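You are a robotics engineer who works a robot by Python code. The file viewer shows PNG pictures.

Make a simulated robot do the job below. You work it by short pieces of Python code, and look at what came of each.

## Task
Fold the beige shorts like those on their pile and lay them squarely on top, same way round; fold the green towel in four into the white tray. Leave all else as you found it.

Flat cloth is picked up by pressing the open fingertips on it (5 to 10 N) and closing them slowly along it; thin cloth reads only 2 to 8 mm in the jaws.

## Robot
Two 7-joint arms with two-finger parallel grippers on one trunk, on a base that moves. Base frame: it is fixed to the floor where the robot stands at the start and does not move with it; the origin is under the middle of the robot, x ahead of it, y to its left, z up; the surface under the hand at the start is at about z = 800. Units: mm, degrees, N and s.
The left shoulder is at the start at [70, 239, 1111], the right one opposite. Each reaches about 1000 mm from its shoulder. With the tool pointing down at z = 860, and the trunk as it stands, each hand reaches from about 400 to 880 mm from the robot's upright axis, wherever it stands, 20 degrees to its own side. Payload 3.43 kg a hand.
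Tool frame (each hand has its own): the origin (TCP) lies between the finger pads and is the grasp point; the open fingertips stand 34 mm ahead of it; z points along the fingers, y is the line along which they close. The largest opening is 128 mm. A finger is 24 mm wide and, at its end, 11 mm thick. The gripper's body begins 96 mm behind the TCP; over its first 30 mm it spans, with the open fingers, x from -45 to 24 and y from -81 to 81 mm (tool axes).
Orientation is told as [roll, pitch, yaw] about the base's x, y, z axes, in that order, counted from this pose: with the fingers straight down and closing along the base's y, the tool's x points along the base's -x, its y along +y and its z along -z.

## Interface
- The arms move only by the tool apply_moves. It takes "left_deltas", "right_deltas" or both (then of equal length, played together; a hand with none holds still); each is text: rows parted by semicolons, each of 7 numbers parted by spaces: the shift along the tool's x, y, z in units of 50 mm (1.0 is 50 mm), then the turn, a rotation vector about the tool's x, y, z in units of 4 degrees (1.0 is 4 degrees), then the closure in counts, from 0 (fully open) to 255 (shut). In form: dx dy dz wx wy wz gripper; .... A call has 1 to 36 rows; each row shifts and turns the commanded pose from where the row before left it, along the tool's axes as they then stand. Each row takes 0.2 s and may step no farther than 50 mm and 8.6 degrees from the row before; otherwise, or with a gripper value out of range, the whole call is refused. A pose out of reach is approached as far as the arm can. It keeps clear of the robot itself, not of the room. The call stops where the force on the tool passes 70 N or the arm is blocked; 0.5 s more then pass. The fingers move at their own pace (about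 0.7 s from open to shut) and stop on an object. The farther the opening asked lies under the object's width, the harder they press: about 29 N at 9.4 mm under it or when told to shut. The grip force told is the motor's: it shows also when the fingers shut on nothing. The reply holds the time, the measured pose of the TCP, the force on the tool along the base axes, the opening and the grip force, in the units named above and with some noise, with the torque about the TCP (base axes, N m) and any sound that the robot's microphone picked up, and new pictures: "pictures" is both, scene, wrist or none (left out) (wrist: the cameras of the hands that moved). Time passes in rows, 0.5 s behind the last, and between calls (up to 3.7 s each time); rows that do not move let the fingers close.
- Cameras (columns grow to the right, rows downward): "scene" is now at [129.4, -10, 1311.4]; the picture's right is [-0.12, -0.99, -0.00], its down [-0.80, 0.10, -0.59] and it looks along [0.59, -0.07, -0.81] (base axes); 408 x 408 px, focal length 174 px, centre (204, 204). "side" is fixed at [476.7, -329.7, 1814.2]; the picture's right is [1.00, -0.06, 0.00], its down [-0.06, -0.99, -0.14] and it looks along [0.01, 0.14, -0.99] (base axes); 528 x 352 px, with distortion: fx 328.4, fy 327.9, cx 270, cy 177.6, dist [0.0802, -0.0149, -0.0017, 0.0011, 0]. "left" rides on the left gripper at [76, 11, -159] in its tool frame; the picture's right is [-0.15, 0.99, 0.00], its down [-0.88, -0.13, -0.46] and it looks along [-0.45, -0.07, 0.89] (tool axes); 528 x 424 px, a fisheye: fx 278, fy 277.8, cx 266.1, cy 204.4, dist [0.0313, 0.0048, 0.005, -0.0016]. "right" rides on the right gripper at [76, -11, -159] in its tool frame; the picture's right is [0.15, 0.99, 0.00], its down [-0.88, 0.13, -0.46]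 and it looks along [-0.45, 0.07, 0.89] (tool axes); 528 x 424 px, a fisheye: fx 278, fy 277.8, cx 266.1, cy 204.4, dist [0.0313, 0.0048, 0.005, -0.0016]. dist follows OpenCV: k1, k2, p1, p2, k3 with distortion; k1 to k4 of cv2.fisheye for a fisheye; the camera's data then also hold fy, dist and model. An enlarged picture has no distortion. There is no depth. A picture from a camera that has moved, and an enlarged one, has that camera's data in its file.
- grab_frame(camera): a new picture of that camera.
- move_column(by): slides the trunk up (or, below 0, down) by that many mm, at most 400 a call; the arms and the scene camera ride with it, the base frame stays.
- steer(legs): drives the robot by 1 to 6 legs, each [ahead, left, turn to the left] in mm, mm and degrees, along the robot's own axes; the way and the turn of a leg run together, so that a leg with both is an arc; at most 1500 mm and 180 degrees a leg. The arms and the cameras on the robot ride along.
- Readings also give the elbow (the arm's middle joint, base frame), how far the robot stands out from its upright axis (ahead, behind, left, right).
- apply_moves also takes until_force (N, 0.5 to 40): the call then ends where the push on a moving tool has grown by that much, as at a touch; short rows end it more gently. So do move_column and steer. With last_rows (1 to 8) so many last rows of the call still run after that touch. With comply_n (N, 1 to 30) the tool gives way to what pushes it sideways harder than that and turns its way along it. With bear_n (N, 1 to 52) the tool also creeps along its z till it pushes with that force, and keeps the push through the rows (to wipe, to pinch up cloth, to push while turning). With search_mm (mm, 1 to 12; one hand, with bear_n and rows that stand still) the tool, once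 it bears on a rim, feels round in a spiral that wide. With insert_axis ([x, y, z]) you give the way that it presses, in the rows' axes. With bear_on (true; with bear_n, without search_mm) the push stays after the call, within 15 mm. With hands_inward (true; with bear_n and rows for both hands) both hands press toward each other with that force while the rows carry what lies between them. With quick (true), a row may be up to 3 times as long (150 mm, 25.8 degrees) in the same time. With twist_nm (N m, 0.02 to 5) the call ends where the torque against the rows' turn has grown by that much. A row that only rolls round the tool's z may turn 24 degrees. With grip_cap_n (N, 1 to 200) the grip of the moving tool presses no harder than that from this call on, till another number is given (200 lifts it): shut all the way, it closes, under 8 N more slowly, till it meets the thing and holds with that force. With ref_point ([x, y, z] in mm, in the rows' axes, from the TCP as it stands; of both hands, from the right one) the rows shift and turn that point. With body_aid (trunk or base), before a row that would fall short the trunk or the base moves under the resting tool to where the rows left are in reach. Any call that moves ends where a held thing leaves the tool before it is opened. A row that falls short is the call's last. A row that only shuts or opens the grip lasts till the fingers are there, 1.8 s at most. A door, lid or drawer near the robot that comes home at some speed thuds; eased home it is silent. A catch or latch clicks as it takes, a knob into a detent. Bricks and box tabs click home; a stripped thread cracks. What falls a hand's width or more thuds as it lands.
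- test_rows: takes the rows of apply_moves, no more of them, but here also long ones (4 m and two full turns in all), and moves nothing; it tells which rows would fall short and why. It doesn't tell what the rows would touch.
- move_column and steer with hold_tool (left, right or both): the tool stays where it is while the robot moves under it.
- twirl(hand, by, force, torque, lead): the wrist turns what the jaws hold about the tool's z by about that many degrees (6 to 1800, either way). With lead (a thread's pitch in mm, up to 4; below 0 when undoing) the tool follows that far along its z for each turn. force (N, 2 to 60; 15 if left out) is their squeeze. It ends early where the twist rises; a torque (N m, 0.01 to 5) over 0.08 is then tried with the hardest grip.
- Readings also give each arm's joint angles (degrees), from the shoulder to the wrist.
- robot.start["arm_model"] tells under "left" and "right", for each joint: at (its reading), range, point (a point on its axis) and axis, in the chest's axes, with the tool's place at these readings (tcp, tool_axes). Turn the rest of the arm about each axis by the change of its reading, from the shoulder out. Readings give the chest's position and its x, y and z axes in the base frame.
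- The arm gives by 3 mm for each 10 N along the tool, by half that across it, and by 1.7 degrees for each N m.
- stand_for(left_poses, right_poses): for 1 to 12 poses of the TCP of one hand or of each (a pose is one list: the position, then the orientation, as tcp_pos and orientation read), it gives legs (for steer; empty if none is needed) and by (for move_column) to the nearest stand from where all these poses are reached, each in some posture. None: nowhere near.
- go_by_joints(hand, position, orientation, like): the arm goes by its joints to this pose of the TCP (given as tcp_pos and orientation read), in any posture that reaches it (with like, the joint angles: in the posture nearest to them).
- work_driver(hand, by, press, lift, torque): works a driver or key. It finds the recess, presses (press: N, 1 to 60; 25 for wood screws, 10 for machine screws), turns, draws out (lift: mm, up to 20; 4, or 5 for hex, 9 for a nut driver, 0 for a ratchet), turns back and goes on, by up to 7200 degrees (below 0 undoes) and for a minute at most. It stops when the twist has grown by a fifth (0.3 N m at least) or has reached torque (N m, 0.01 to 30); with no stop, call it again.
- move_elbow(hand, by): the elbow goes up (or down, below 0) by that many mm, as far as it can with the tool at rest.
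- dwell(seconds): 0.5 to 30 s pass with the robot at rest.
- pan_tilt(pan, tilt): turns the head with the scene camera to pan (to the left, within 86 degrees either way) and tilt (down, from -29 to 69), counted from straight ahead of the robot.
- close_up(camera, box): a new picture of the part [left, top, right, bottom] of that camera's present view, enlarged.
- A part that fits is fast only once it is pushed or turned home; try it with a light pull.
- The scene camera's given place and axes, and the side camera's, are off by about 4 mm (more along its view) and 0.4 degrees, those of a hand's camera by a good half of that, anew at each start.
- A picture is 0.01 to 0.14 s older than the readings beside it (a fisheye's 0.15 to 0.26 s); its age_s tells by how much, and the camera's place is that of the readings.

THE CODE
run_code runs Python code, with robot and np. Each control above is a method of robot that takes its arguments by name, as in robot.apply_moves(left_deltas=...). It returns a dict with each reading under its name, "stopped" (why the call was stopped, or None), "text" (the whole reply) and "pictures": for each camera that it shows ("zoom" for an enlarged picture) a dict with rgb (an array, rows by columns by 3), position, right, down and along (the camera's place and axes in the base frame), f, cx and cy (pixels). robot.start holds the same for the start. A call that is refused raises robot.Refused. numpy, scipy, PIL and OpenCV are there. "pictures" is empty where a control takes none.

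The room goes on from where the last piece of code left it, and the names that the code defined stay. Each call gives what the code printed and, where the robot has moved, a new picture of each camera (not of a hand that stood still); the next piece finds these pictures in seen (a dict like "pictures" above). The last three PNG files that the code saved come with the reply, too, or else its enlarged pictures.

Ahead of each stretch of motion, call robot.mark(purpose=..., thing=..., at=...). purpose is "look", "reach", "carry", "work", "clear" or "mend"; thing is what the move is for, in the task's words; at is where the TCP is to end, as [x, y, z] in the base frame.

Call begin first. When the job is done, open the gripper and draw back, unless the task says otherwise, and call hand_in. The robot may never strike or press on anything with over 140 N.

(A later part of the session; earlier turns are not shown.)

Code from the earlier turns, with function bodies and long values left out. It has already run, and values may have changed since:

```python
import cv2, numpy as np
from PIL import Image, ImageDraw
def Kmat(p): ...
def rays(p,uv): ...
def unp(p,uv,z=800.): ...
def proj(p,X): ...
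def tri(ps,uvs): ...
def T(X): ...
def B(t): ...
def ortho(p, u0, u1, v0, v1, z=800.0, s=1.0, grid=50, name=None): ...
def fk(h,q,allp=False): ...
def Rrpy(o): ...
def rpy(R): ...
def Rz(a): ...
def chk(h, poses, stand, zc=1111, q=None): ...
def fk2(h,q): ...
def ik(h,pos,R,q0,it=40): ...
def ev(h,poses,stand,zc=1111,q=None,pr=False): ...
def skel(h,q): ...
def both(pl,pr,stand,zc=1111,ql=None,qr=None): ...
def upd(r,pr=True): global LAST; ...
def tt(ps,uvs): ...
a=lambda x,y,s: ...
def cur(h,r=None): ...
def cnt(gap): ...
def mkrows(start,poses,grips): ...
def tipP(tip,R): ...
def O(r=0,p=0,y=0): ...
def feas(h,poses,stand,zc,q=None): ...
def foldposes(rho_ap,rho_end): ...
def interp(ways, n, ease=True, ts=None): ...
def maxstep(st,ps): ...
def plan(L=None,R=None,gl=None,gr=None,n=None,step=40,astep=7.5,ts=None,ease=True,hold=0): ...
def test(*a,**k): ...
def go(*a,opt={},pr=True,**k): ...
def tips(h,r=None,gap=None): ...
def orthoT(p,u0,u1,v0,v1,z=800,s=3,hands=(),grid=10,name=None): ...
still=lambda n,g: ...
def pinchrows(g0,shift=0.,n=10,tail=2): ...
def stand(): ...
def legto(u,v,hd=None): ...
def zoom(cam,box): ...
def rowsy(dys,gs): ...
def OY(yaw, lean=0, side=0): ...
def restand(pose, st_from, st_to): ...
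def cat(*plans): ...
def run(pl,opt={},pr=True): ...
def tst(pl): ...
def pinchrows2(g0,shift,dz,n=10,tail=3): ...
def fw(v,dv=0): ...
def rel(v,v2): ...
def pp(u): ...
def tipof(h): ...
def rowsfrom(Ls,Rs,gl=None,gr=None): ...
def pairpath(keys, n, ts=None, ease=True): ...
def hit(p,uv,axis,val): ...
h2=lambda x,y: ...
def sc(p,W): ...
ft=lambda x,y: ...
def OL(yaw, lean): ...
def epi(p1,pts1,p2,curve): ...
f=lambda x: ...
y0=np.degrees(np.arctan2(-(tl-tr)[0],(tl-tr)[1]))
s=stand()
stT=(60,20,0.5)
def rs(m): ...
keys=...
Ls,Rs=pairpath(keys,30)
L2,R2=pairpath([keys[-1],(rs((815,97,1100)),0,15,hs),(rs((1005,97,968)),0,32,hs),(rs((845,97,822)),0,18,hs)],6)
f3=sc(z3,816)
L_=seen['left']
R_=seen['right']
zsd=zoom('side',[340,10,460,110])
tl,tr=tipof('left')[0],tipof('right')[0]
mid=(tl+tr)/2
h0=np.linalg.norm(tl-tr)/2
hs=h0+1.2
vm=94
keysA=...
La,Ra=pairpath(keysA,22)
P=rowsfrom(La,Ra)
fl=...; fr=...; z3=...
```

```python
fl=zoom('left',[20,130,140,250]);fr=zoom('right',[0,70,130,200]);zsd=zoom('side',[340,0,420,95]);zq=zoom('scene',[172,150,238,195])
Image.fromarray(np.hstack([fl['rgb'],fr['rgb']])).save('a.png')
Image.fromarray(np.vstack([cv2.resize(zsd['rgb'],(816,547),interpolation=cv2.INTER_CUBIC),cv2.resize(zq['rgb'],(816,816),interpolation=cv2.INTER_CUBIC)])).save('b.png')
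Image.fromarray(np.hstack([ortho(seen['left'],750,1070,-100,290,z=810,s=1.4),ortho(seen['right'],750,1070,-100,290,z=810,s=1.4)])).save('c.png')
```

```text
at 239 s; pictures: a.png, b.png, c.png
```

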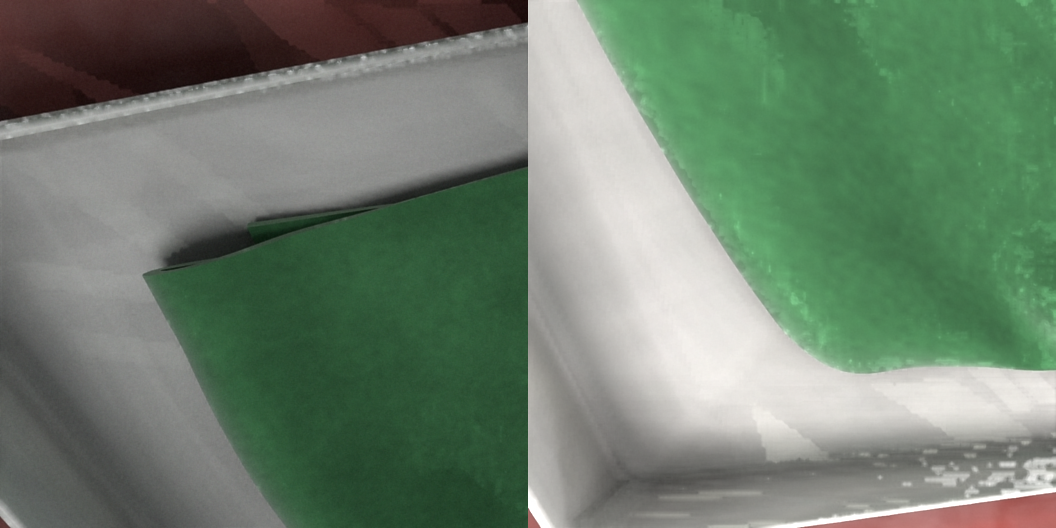

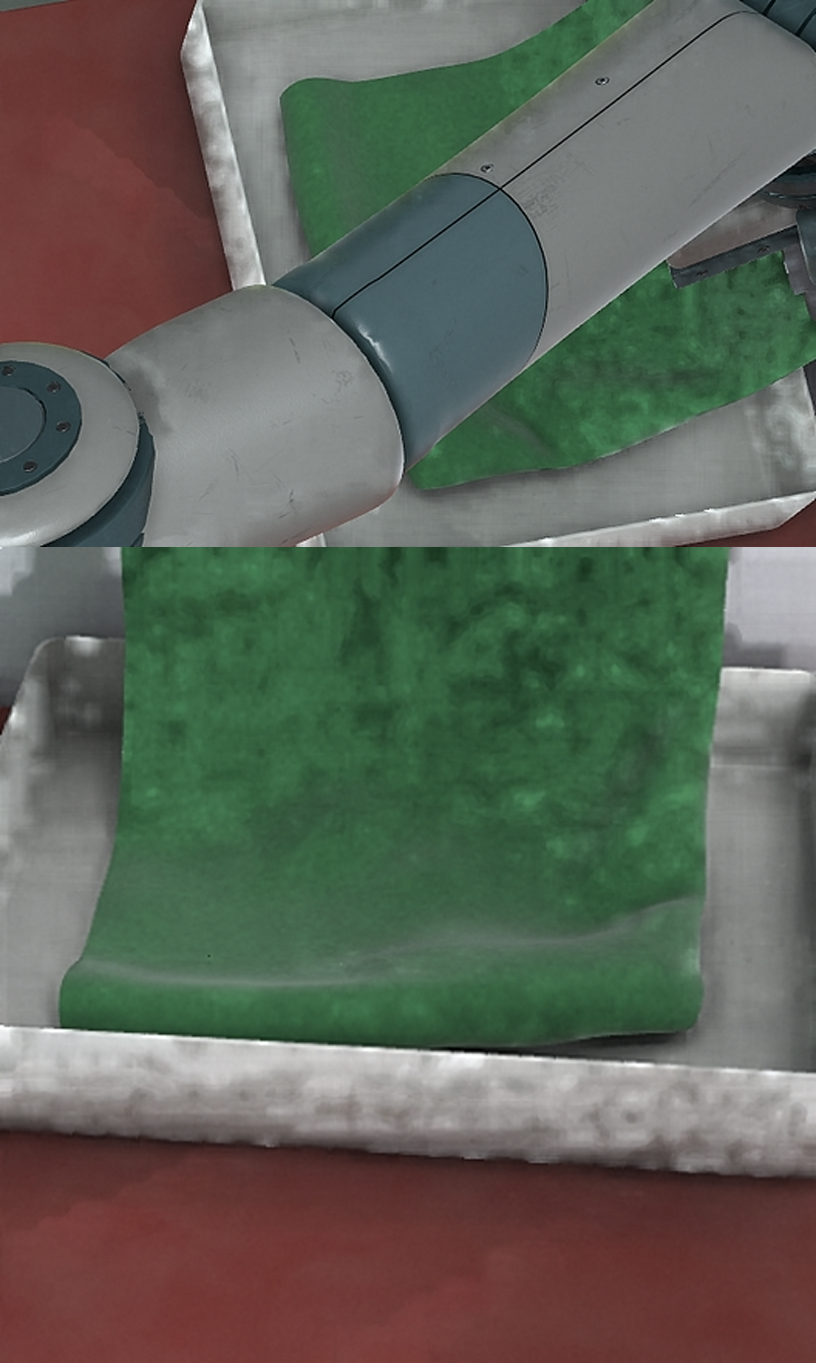

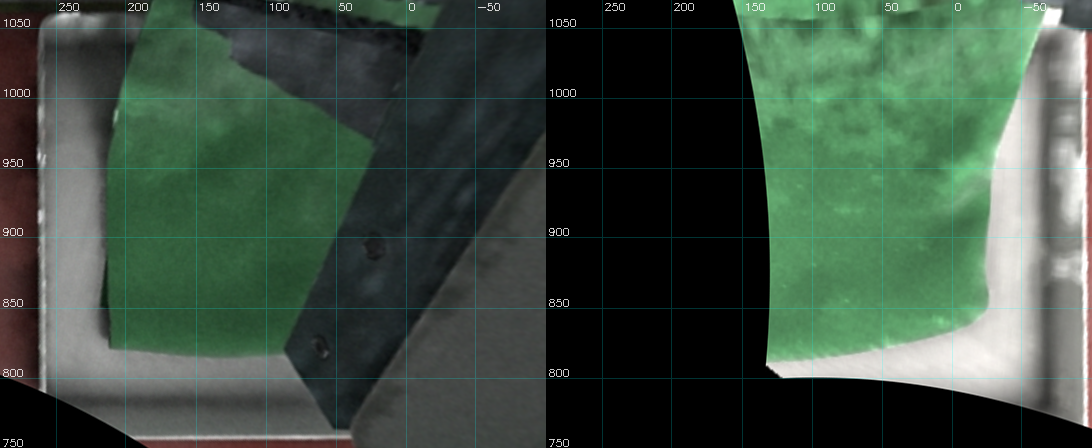

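```python
def greenmask(p):
    im=p['rgb'].astype(int); return ((im[...,1]-im[...,0]>22)&(im[...,1]-im[...,2]>14)).astype(np.uint8)
zq2=zoom('scene',[165,120,245,200]); zs3=zoom('side',[345,0,480,90])
m=greenmask(zq2); rows_=np.where(m.any(1))[0]
lc=[(np.where(m[y])[0].min()-.5,y) for y in rows_]; rc=[(np.where(m[y])[0].max()+.5,y) for y in rows_]
for name,cam,curve,sel in (('left',seen['left'],lc,'top'),('right',seen['right'],rc,'bot')):
    mm=greenmask(cam); cs,_=cv2.findContours(mm,cv2.RETR_EXTERNAL,cv2.CHAIN_APPROX_NONE)
    pts=[]
    for x in (range(46,256,15) if name=='left' else range(55,250,15)):
        ys=np.where(mm[100:230,x])[0]+100 if name=='left' else np.where(mm[0:230,x])[0]
        if len(ys): pts.append((x,ys.min() if name=='left' else ys.max()))
    out=[]
    for p in pts:
        b=min((tri([cam,zq2],[p,e]) for e in curve[::2]),key=lambda x:x[1][0]); out.append(T(b[0]))
    out=np.array(out);print(name,out.round().astype(int).tolist(),np.linalg.norm(np.diff(out,axis=0),axis=1).sum())
Image.fromarray(zs3['rgb']).resize((1056,708),Image.LANCZOS).save('a.png')
```

```text
left [[830, 214, 826], [846, 213, 822], [863, 214, 818], [881, 214, 820], [898, 214, 819], [915, 215, 817], [931, 215, 821], [947, 217, 829], [960, 217, 846], [973, 217, 856], [984, 217, 871], [992, 217, 890], [996, 218, 915], [1002, 217, 930]] 239.21441235319728
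right [[850, -18, 827], [866, -17, 835], [881, -18, 827], [896, -20, 823], [911, -21, 825], [927, -22, 826], [942, -21, 832], [956, -22, 838], [968, -22, 853], [978, -22, 871], [989, -23, 881], [999, -22, 895], [972, 9, 973]] 272.91947326521927
at 239 s; pictures: a.png
```

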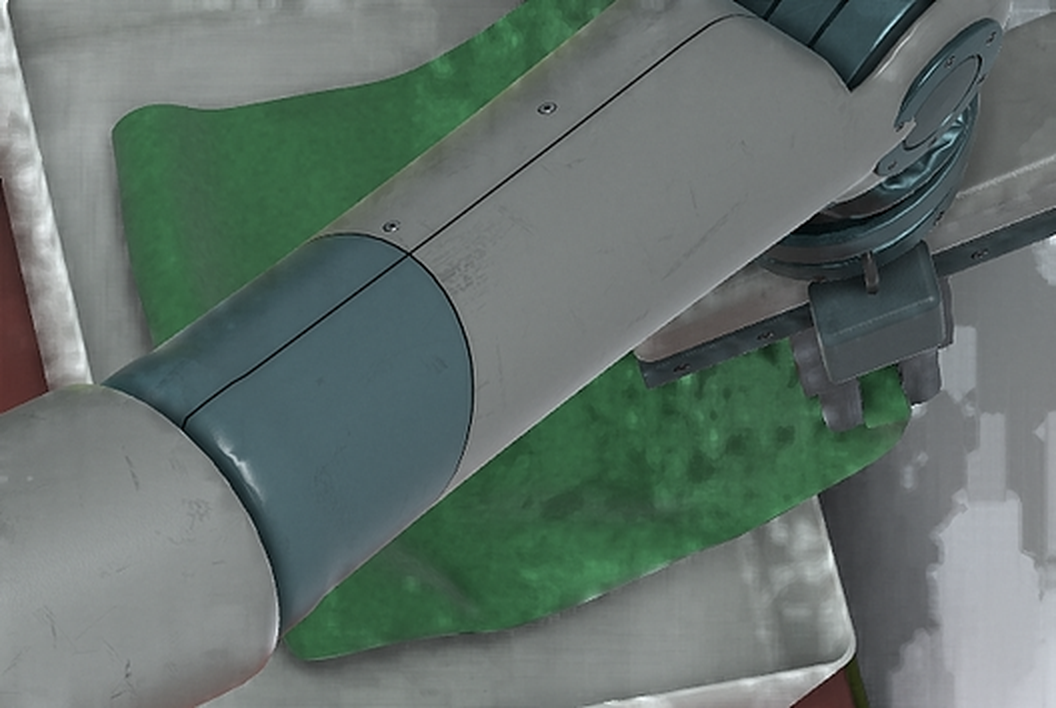

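```python
tl,tr=tipof('left')[0],tipof('right')[0]; mid=(tl+tr)/2; vm=95
keysA=[(mid,0,32,hs),((935,vm,1055),0,26,hs),((850,vm,1150),0,18,hs),((765,vm,1168),0,12,hs),((738,vm,1135),0,10,hs),((742,vm,1100),0,10,hs)]
keysB=[keysA[-1],((802,vm,1090),0,14,hs),((848,vm,1063),0,18,hs),((888,vm,1023),0,22,hs),((932,vm,985),0,26,hs),((970,vm,962),0,29,hs),((1008,vm,950),0,32,hs)]
La,Ra=pairpath(keysA,20);Lb,Rb=pairpath(keysB,16)
if tst(rowsfrom(La+Lb,Ra+Rb)):
    robot.mark(purpose='mend',thing='green towel, end rolled under',at=B(La[-1][0]).tolist())
    r=run(rowsfrom(La,Ra))
    z3=zoom('scene',[140,80,270,210]);Image.fromarray(z3['rgb']).resize((816,816),Image.LANCZOS).save('b.png')
```

```text
36 rows: every row is in reach
left T [ 736.3  194.9 1133.9] rpy [ 10.3   0.1 -89.9] F [-0.2, -1.1, -0.5] gap 7.1 gf 21.8 q [117, 29, -94, 82, 104, -96, -37]
right T [ 735.1   -6.1 1133.6] rpy [  9.9  -0.2 -90.2] F [-0.3, 1.0, -0.3] gap 12.2 gf 27.9 q [125, 13, -108, 75, -64, 86, -32]
t 244.4 stand [57.2 21.8] 0.5 chest z 1110.7 stopped None
left joints allow a turn about the tool's z of: [130.0, -230.0]
right joints allow a turn about the tool's z of: [220.0, -140.0]
at 245 s; pictures: scene, right, left, side, b.png
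```

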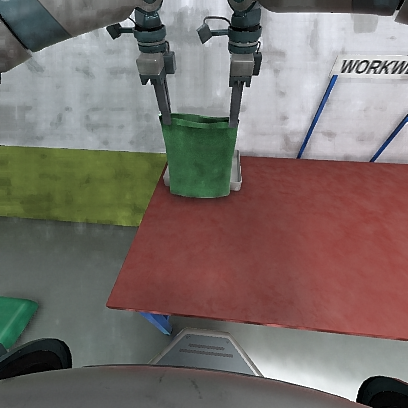

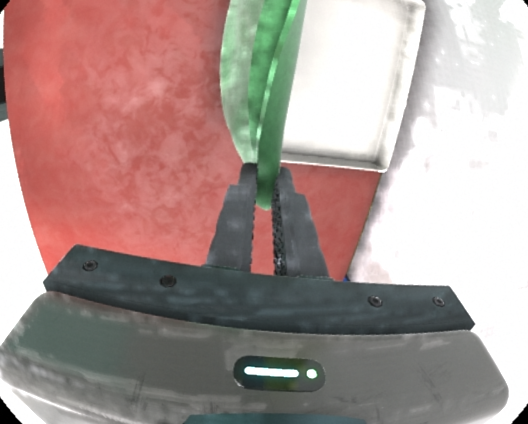

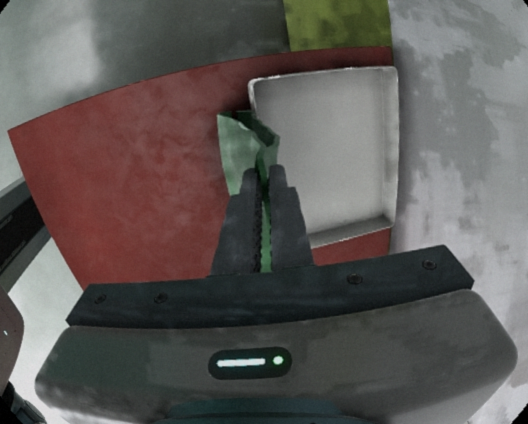

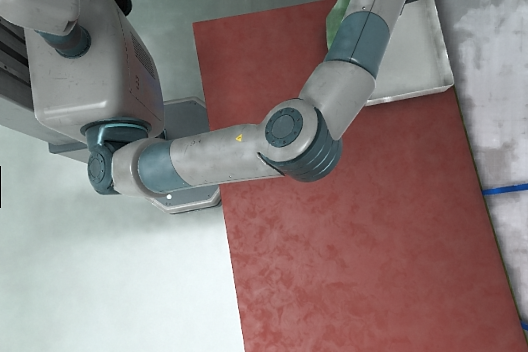

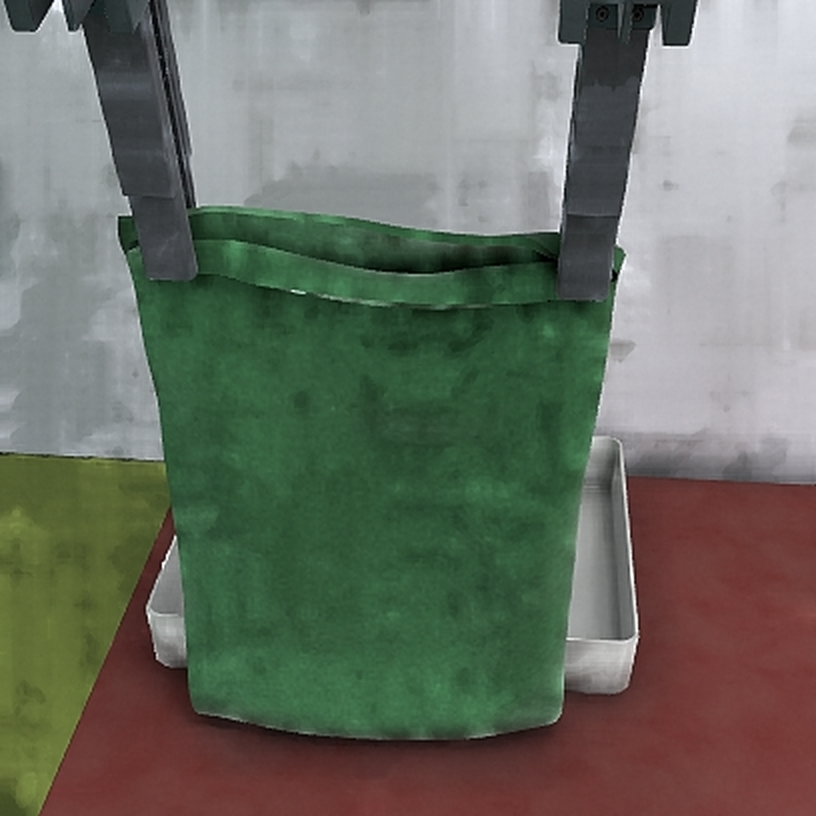

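```python
Lb,Rb=pairpath(keysB,20)
robot.mark(purpose='work',thing='green towel, lay its lower half in the tray',at=B(Lb[-1][0]).tolist())
r=run(rowsfrom(Lb,Rb))
z3=zoom('scene',[150,100,255,205]);Image.fromarray(z3['rgb']).resize((816,816),Image.LANCZOS).save('b.png')
FL=robot.grab_frame(camera='left')['pictures']['left'];FR=robot.grab_frame(camera='right')['pictures']['right']
Image.fromarray(np.hstack([ortho(FL,750,1070,-100,290,z=812,s=1.4),ortho(FR,750,1070,-100,290,z=812,s=1.4)])).save('c.png')
```

```text
left T [989.5 195.5 977.5] rpy [ 31.4   0.1 -90.2] F [0.8, 0.4, -0.8] gap 6.8 gf 21.9 q [98, 12, -98, 41, 84, -64, -59]
right T [992.6  -3.  979.9] rpy [ 32.1   0.1 -89.8] F [0.2, 0.0, 0.1] gap 11.9 gf 26.3 q [100, -6, -112, 24, -82, 62, -57]
t 250.7 stand [57.2 21.8] 0.5 chest z 1111.2 stopped None
left joints allow a turn about the tool's z of: [110.0, -230.0]
right joints allow a turn about the tool's z of: [230.0, -110.0]
at 251 s; pictures: scene, right, left, side, b.png, c.png
```

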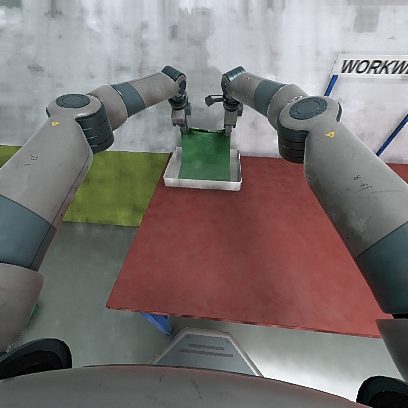

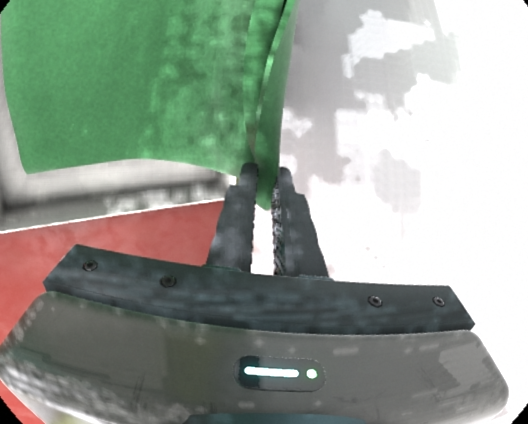

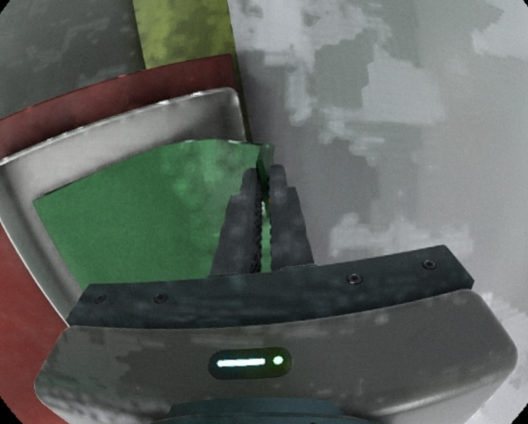

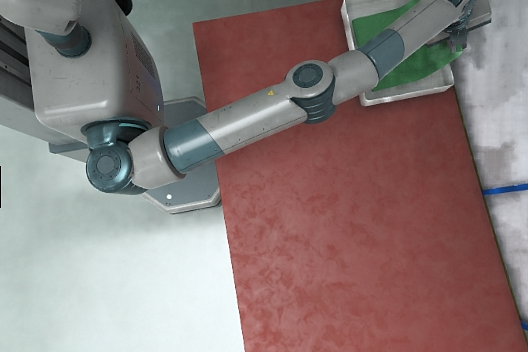

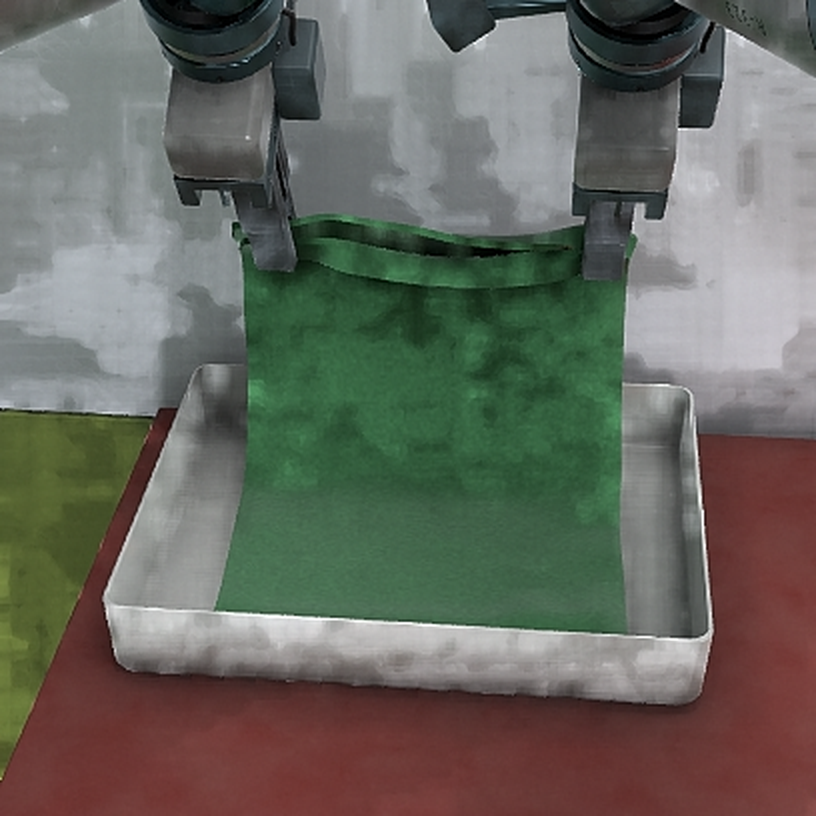

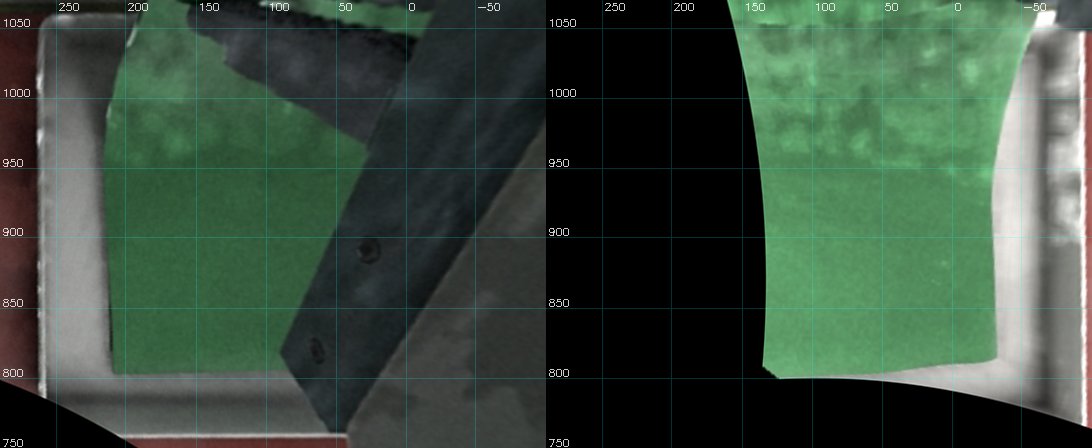

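```python
Lw=[tipP((955,194,944),OY(-90,29)),tipP((899,191,892),OY(-90,26)),tipP((858,189,849),OY(-90,24)),tipP((836,188,826),OY(-90,23))]
Rw=[tipP((958,-6,944),OY(-90,29)),tipP((906,-9,892),OY(-90,26)),tipP((868,-11,849),OY(-90,24)),tipP((848,-12,826),OY(-90,23))]
P=plan(Lw,Rw,step=20)
if tst(P):
    robot.mark(purpose='work',thing='green towel, second fold in the tray',at=B(Lw[-1][0]).tolist())
    r=run(P)
    fl=zoom('left',[150,50,410,310]);fr=zoom('right',[150,50,410,310])
    Image.fromarray(np.hstack([fl['rgb'],fr['rgb']])).save('a.png')
    z3=zoom('scene',[155,115,255,205]);Image.fromarray(z3['rgb']).resize((816,816),Image.LANCZOS).save('b.png')
```

```text
16 rows: every row is in reach
left T [822.5 186.9 856.4] rpy [ 23.2   0.  -89.9] F [1.0, -0.6, 0.7] gap 6.8 gf 22.2 q [96, 29, -105, 87, 75, -66, -27]
right T [831.9 -13.3 856.9] rpy [ 23.2   0.1 -89.8] F [0.2, 0.2, 0.2] gap 11.9 gf 27.2 q [105, 11, -122, 79, -92, 55, -19]
t 254.5 stand [57.2 21.8] 0.5 chest z 1110.8 stopped None
left joints allow a turn about the tool's z of: [140.0, -270.0]
right joints allow a turn about the tool's z of: [190.0, -150.0]
at 255 s; pictures: scene, right, left, side, a.png, b.png
```

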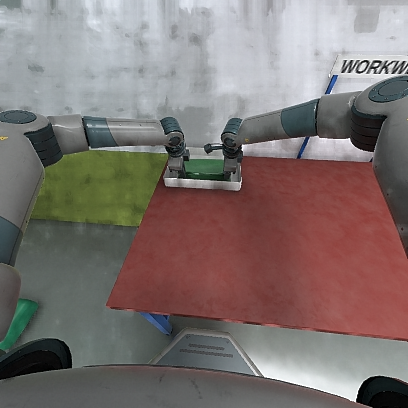

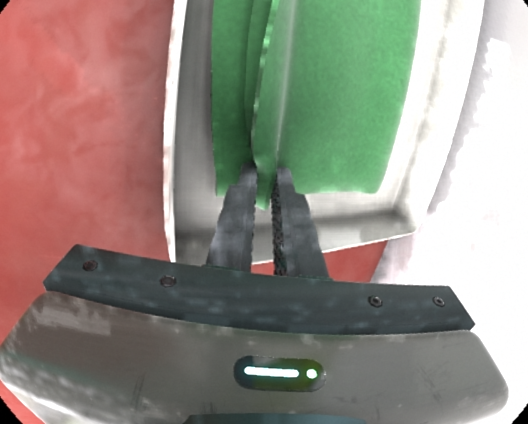

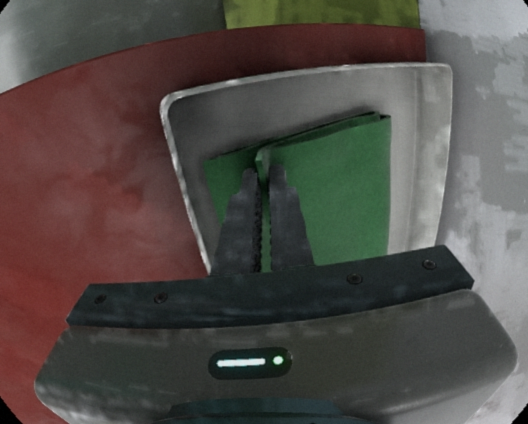

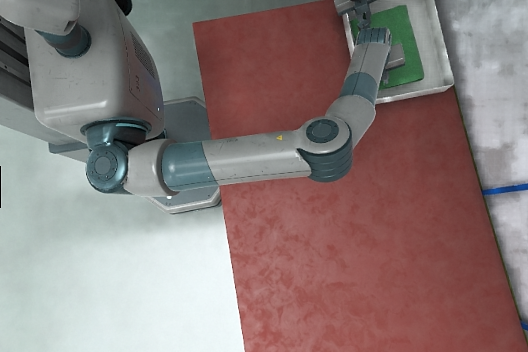

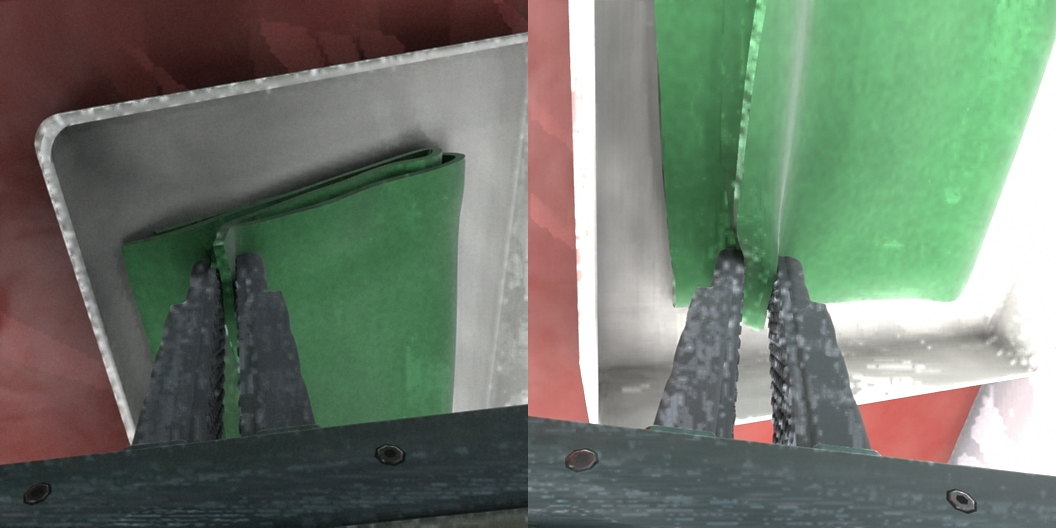

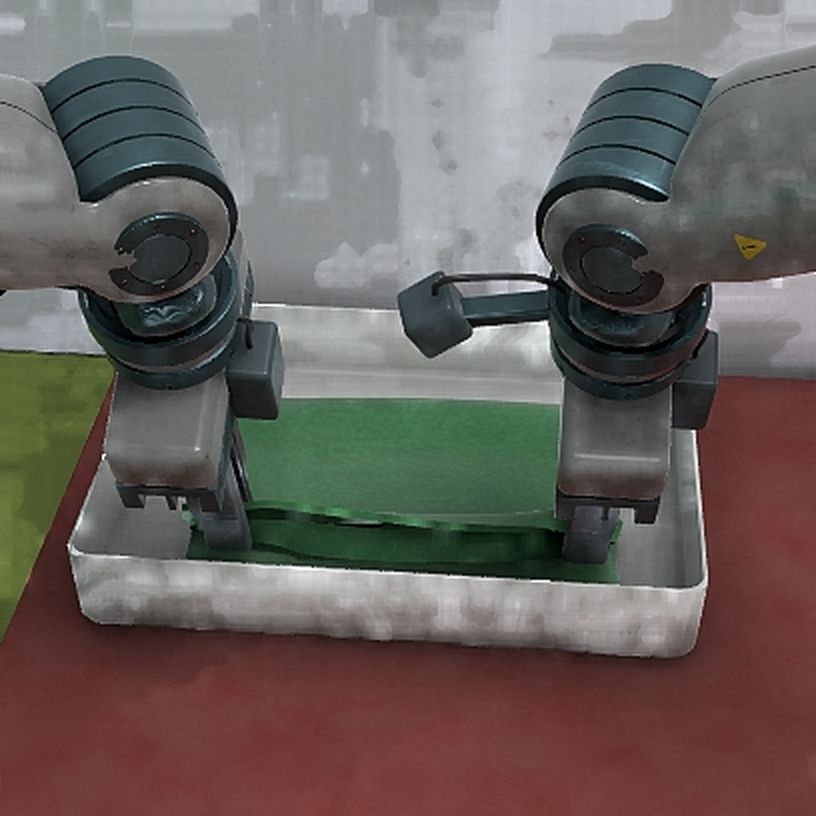

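```python
tl,Rl=tipof('left');tr,Rr=tipof('right')
g=cnt(36)
pl=cur('left')[0];pr_=cur('right')[0]
Lw=[tipP(tl-40*Rl[:,2]+[2,0,0],Rl),tipP(tl+[-40,8,110],OY(-90,18)),tipP((690,240,1000),OY(-90,8))]
Rw=[tipP(tr-40*Rr[:,2]+[2,0,0],Rr),tipP(tr+[-45,-14,110],OY(-90,18)),tipP((690,-130,1000),OY(-90,8))]
p0=({'left_deltas':still(3,g),'right_deltas':still(3,g)},{})
f=lambda x: g if x<0.5 else 0
P=cat(p0,plan(Lw,Rw,gl=f,gr=f,step=30,ts=[0,.22,.52,1]))
if tst(P):
    robot.mark(purpose='clear',thing='green towel in the white tray',at=B(Lw[-1][0]).tolist())
    r=run(P)
    z3=zoom('scene',[160,135,250,200]);Image.fromarray(z3['rgb']).resize((816,816),Image.LANCZOS).save('b.png')
    z1=zoom('side',[335,0,465,110]);ortho(z1,750,1070,-100,290,z=815,s=2.2,name='a.png')
    fl=zoom('left',[300,80,528,300]);fr=zoom('right',[300,0,528,200])
    Image.fromarray(np.hstack([fl['rgb'],fr['rgb']])).save('c.png')
```

```text
16 rows: every row is in reach
left T [ 685.4  239.9 1033.5] rpy [  8.   -0.3 -90. ] F [0.9, -0.2, 0.0] gap 127.5 gf 0.1 q [112, 40, -98, 100, 101, -89, -31]
right T [ 685.4 -129.8 1034.1] rpy [  7.9  -0.1 -90. ] F [0.4, -0.4, -0.4] gap 127.8 gf 0.1 q [124, 31, -116, 100, -69, 76, -28]
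t 258.5 stand [57.2 21.8] 0.5 chest z 1110.7 stopped None
left joints allow a turn about the tool's z of: [140.0, -220.0]
right joints allow a turn about the tool's z of: [210.0, -140.0]
at 259 s; pictures: scene, right, left, side, b.png, a.png, c.png
```

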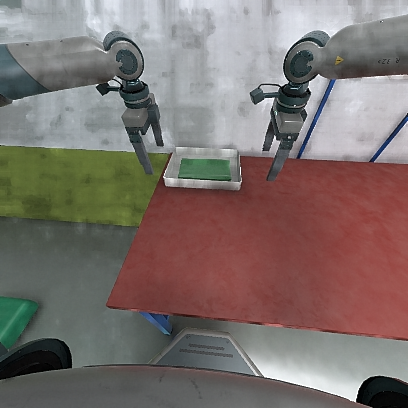

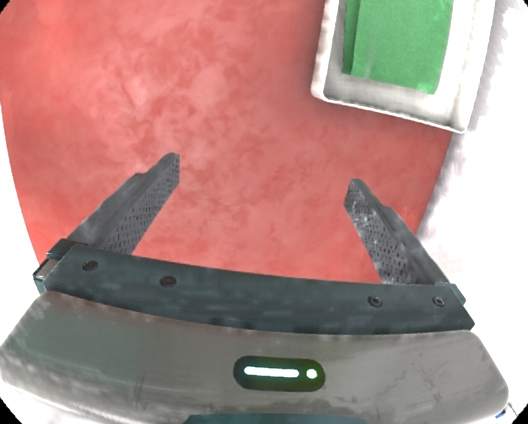

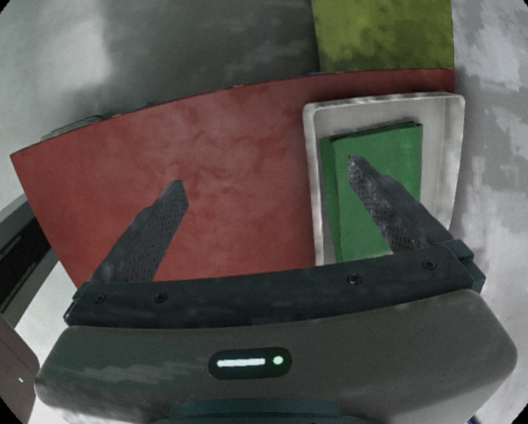

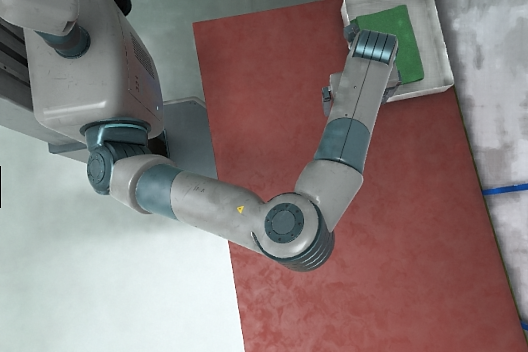

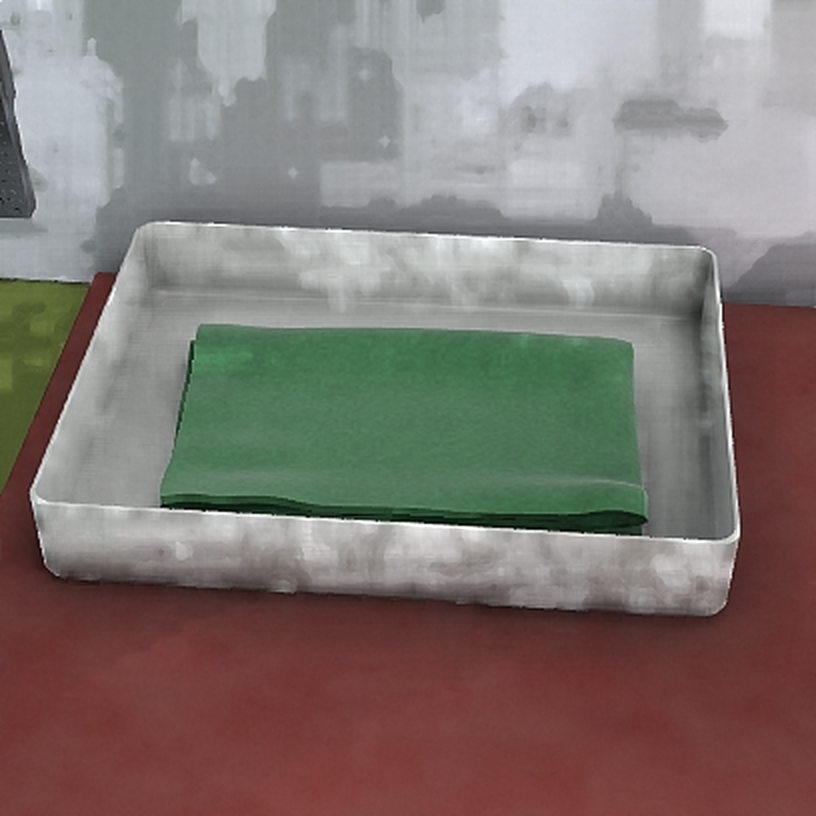

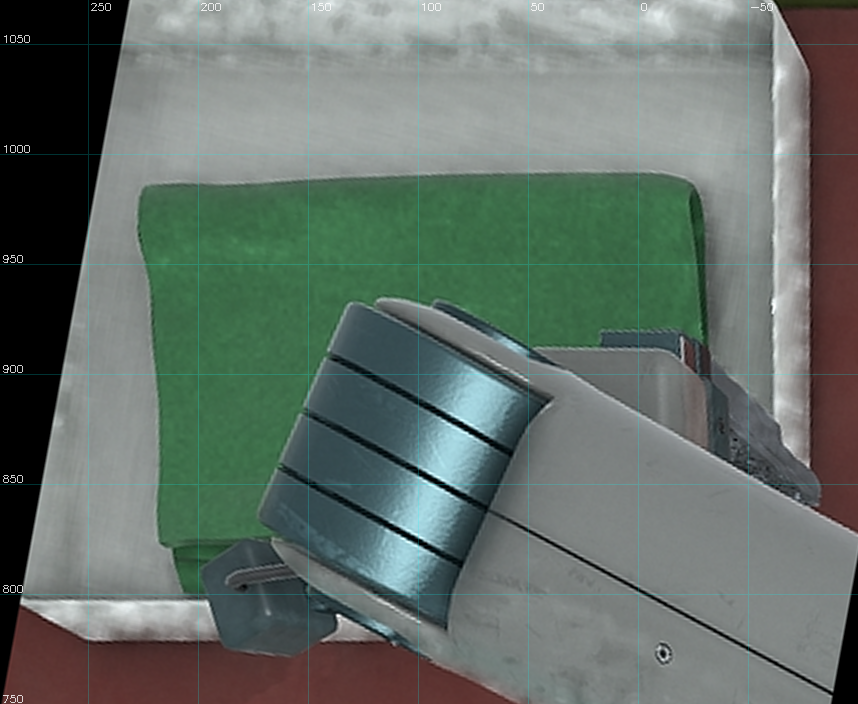

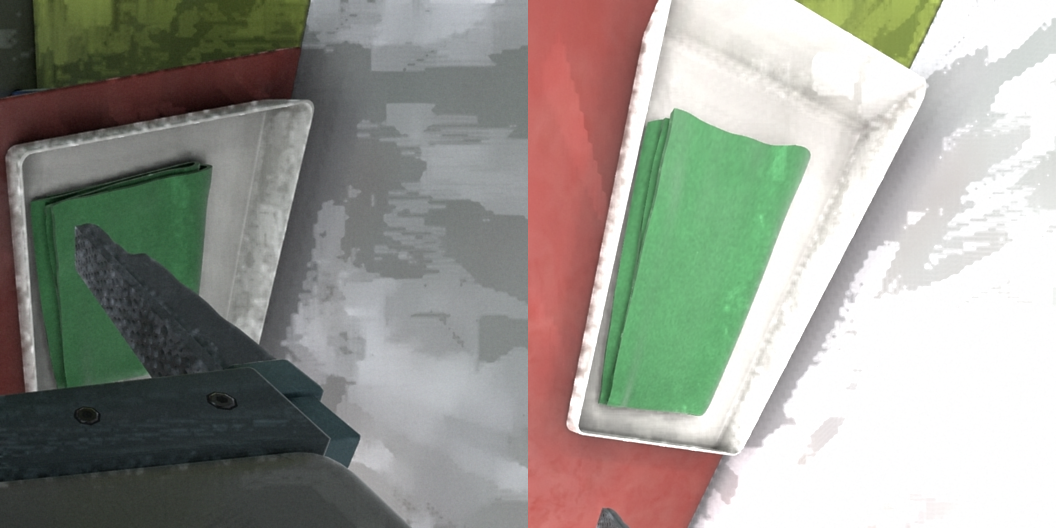

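```python
zq=zoom('scene',[172,152,238,190]);fr=zoom('right',[325,0,405,95]);fl=zoom('left',[310,110,430,200])
Image.fromarray(cv2.resize(zq['rgb'],(1020,1020),interpolation=cv2.INTER_CUBIC)).save('a.png')
Image.fromarray(np.hstack([fl['rgb'],fr['rgb']])).save('b.png')
for n,ps,uv in (('top NR',[seen['right'],seen['scene']],[(352,75),(231,178.5)]),):
    print(n,tt(ps,uv))
ortho(seen['right'],750,1070,-100,290,z=815,s=2.2,name='c.png');
```

```text
top NR (array([821.8, -33.8, 822.3]), [2.3, 2.3])
at 259 s; pictures: a.png, b.png, c.png
```

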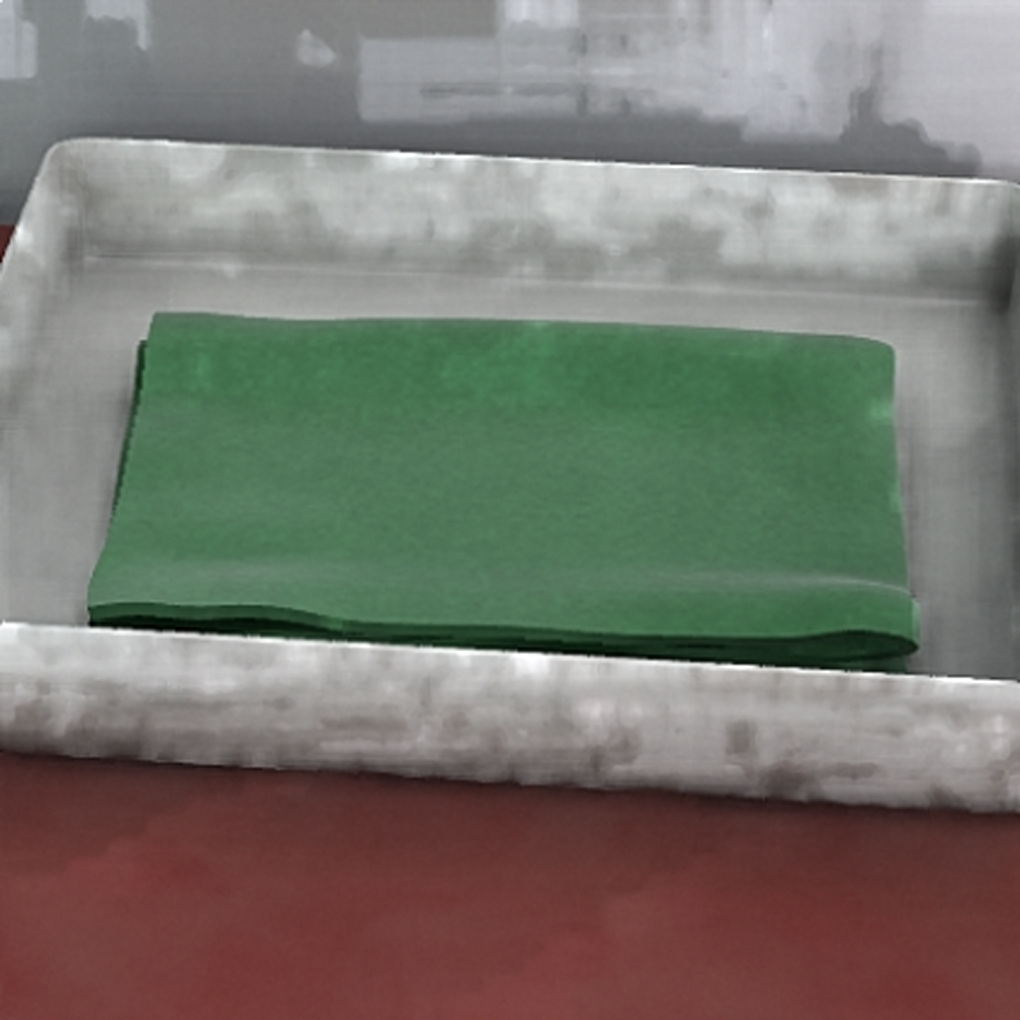

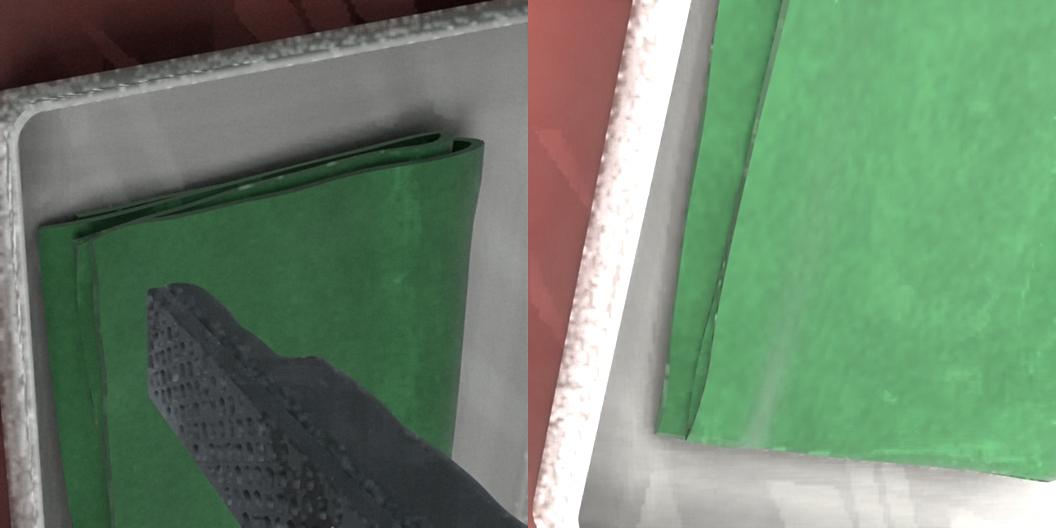

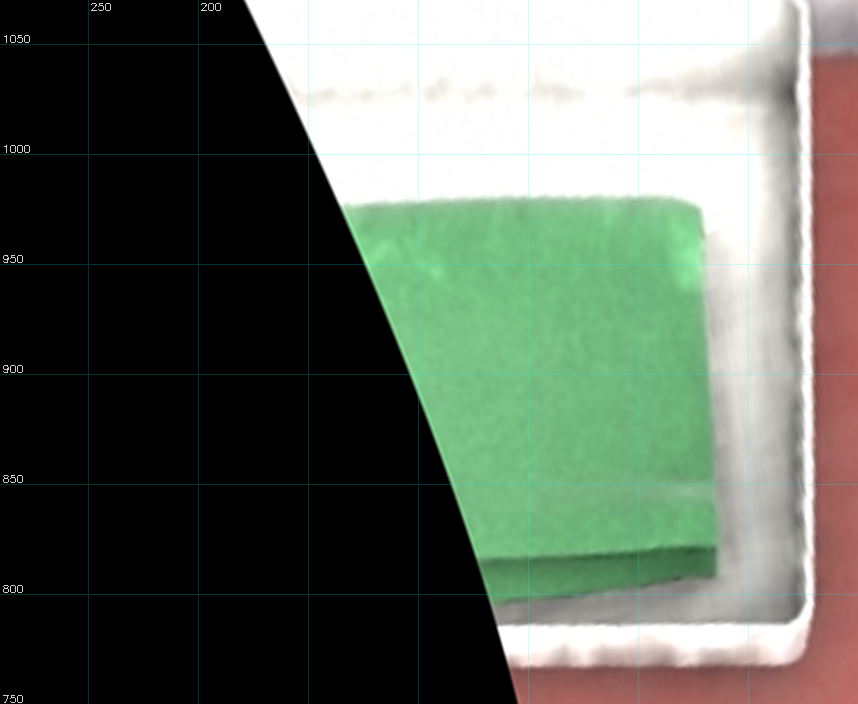

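Request:
hand_in()

```text
Handed in.
```

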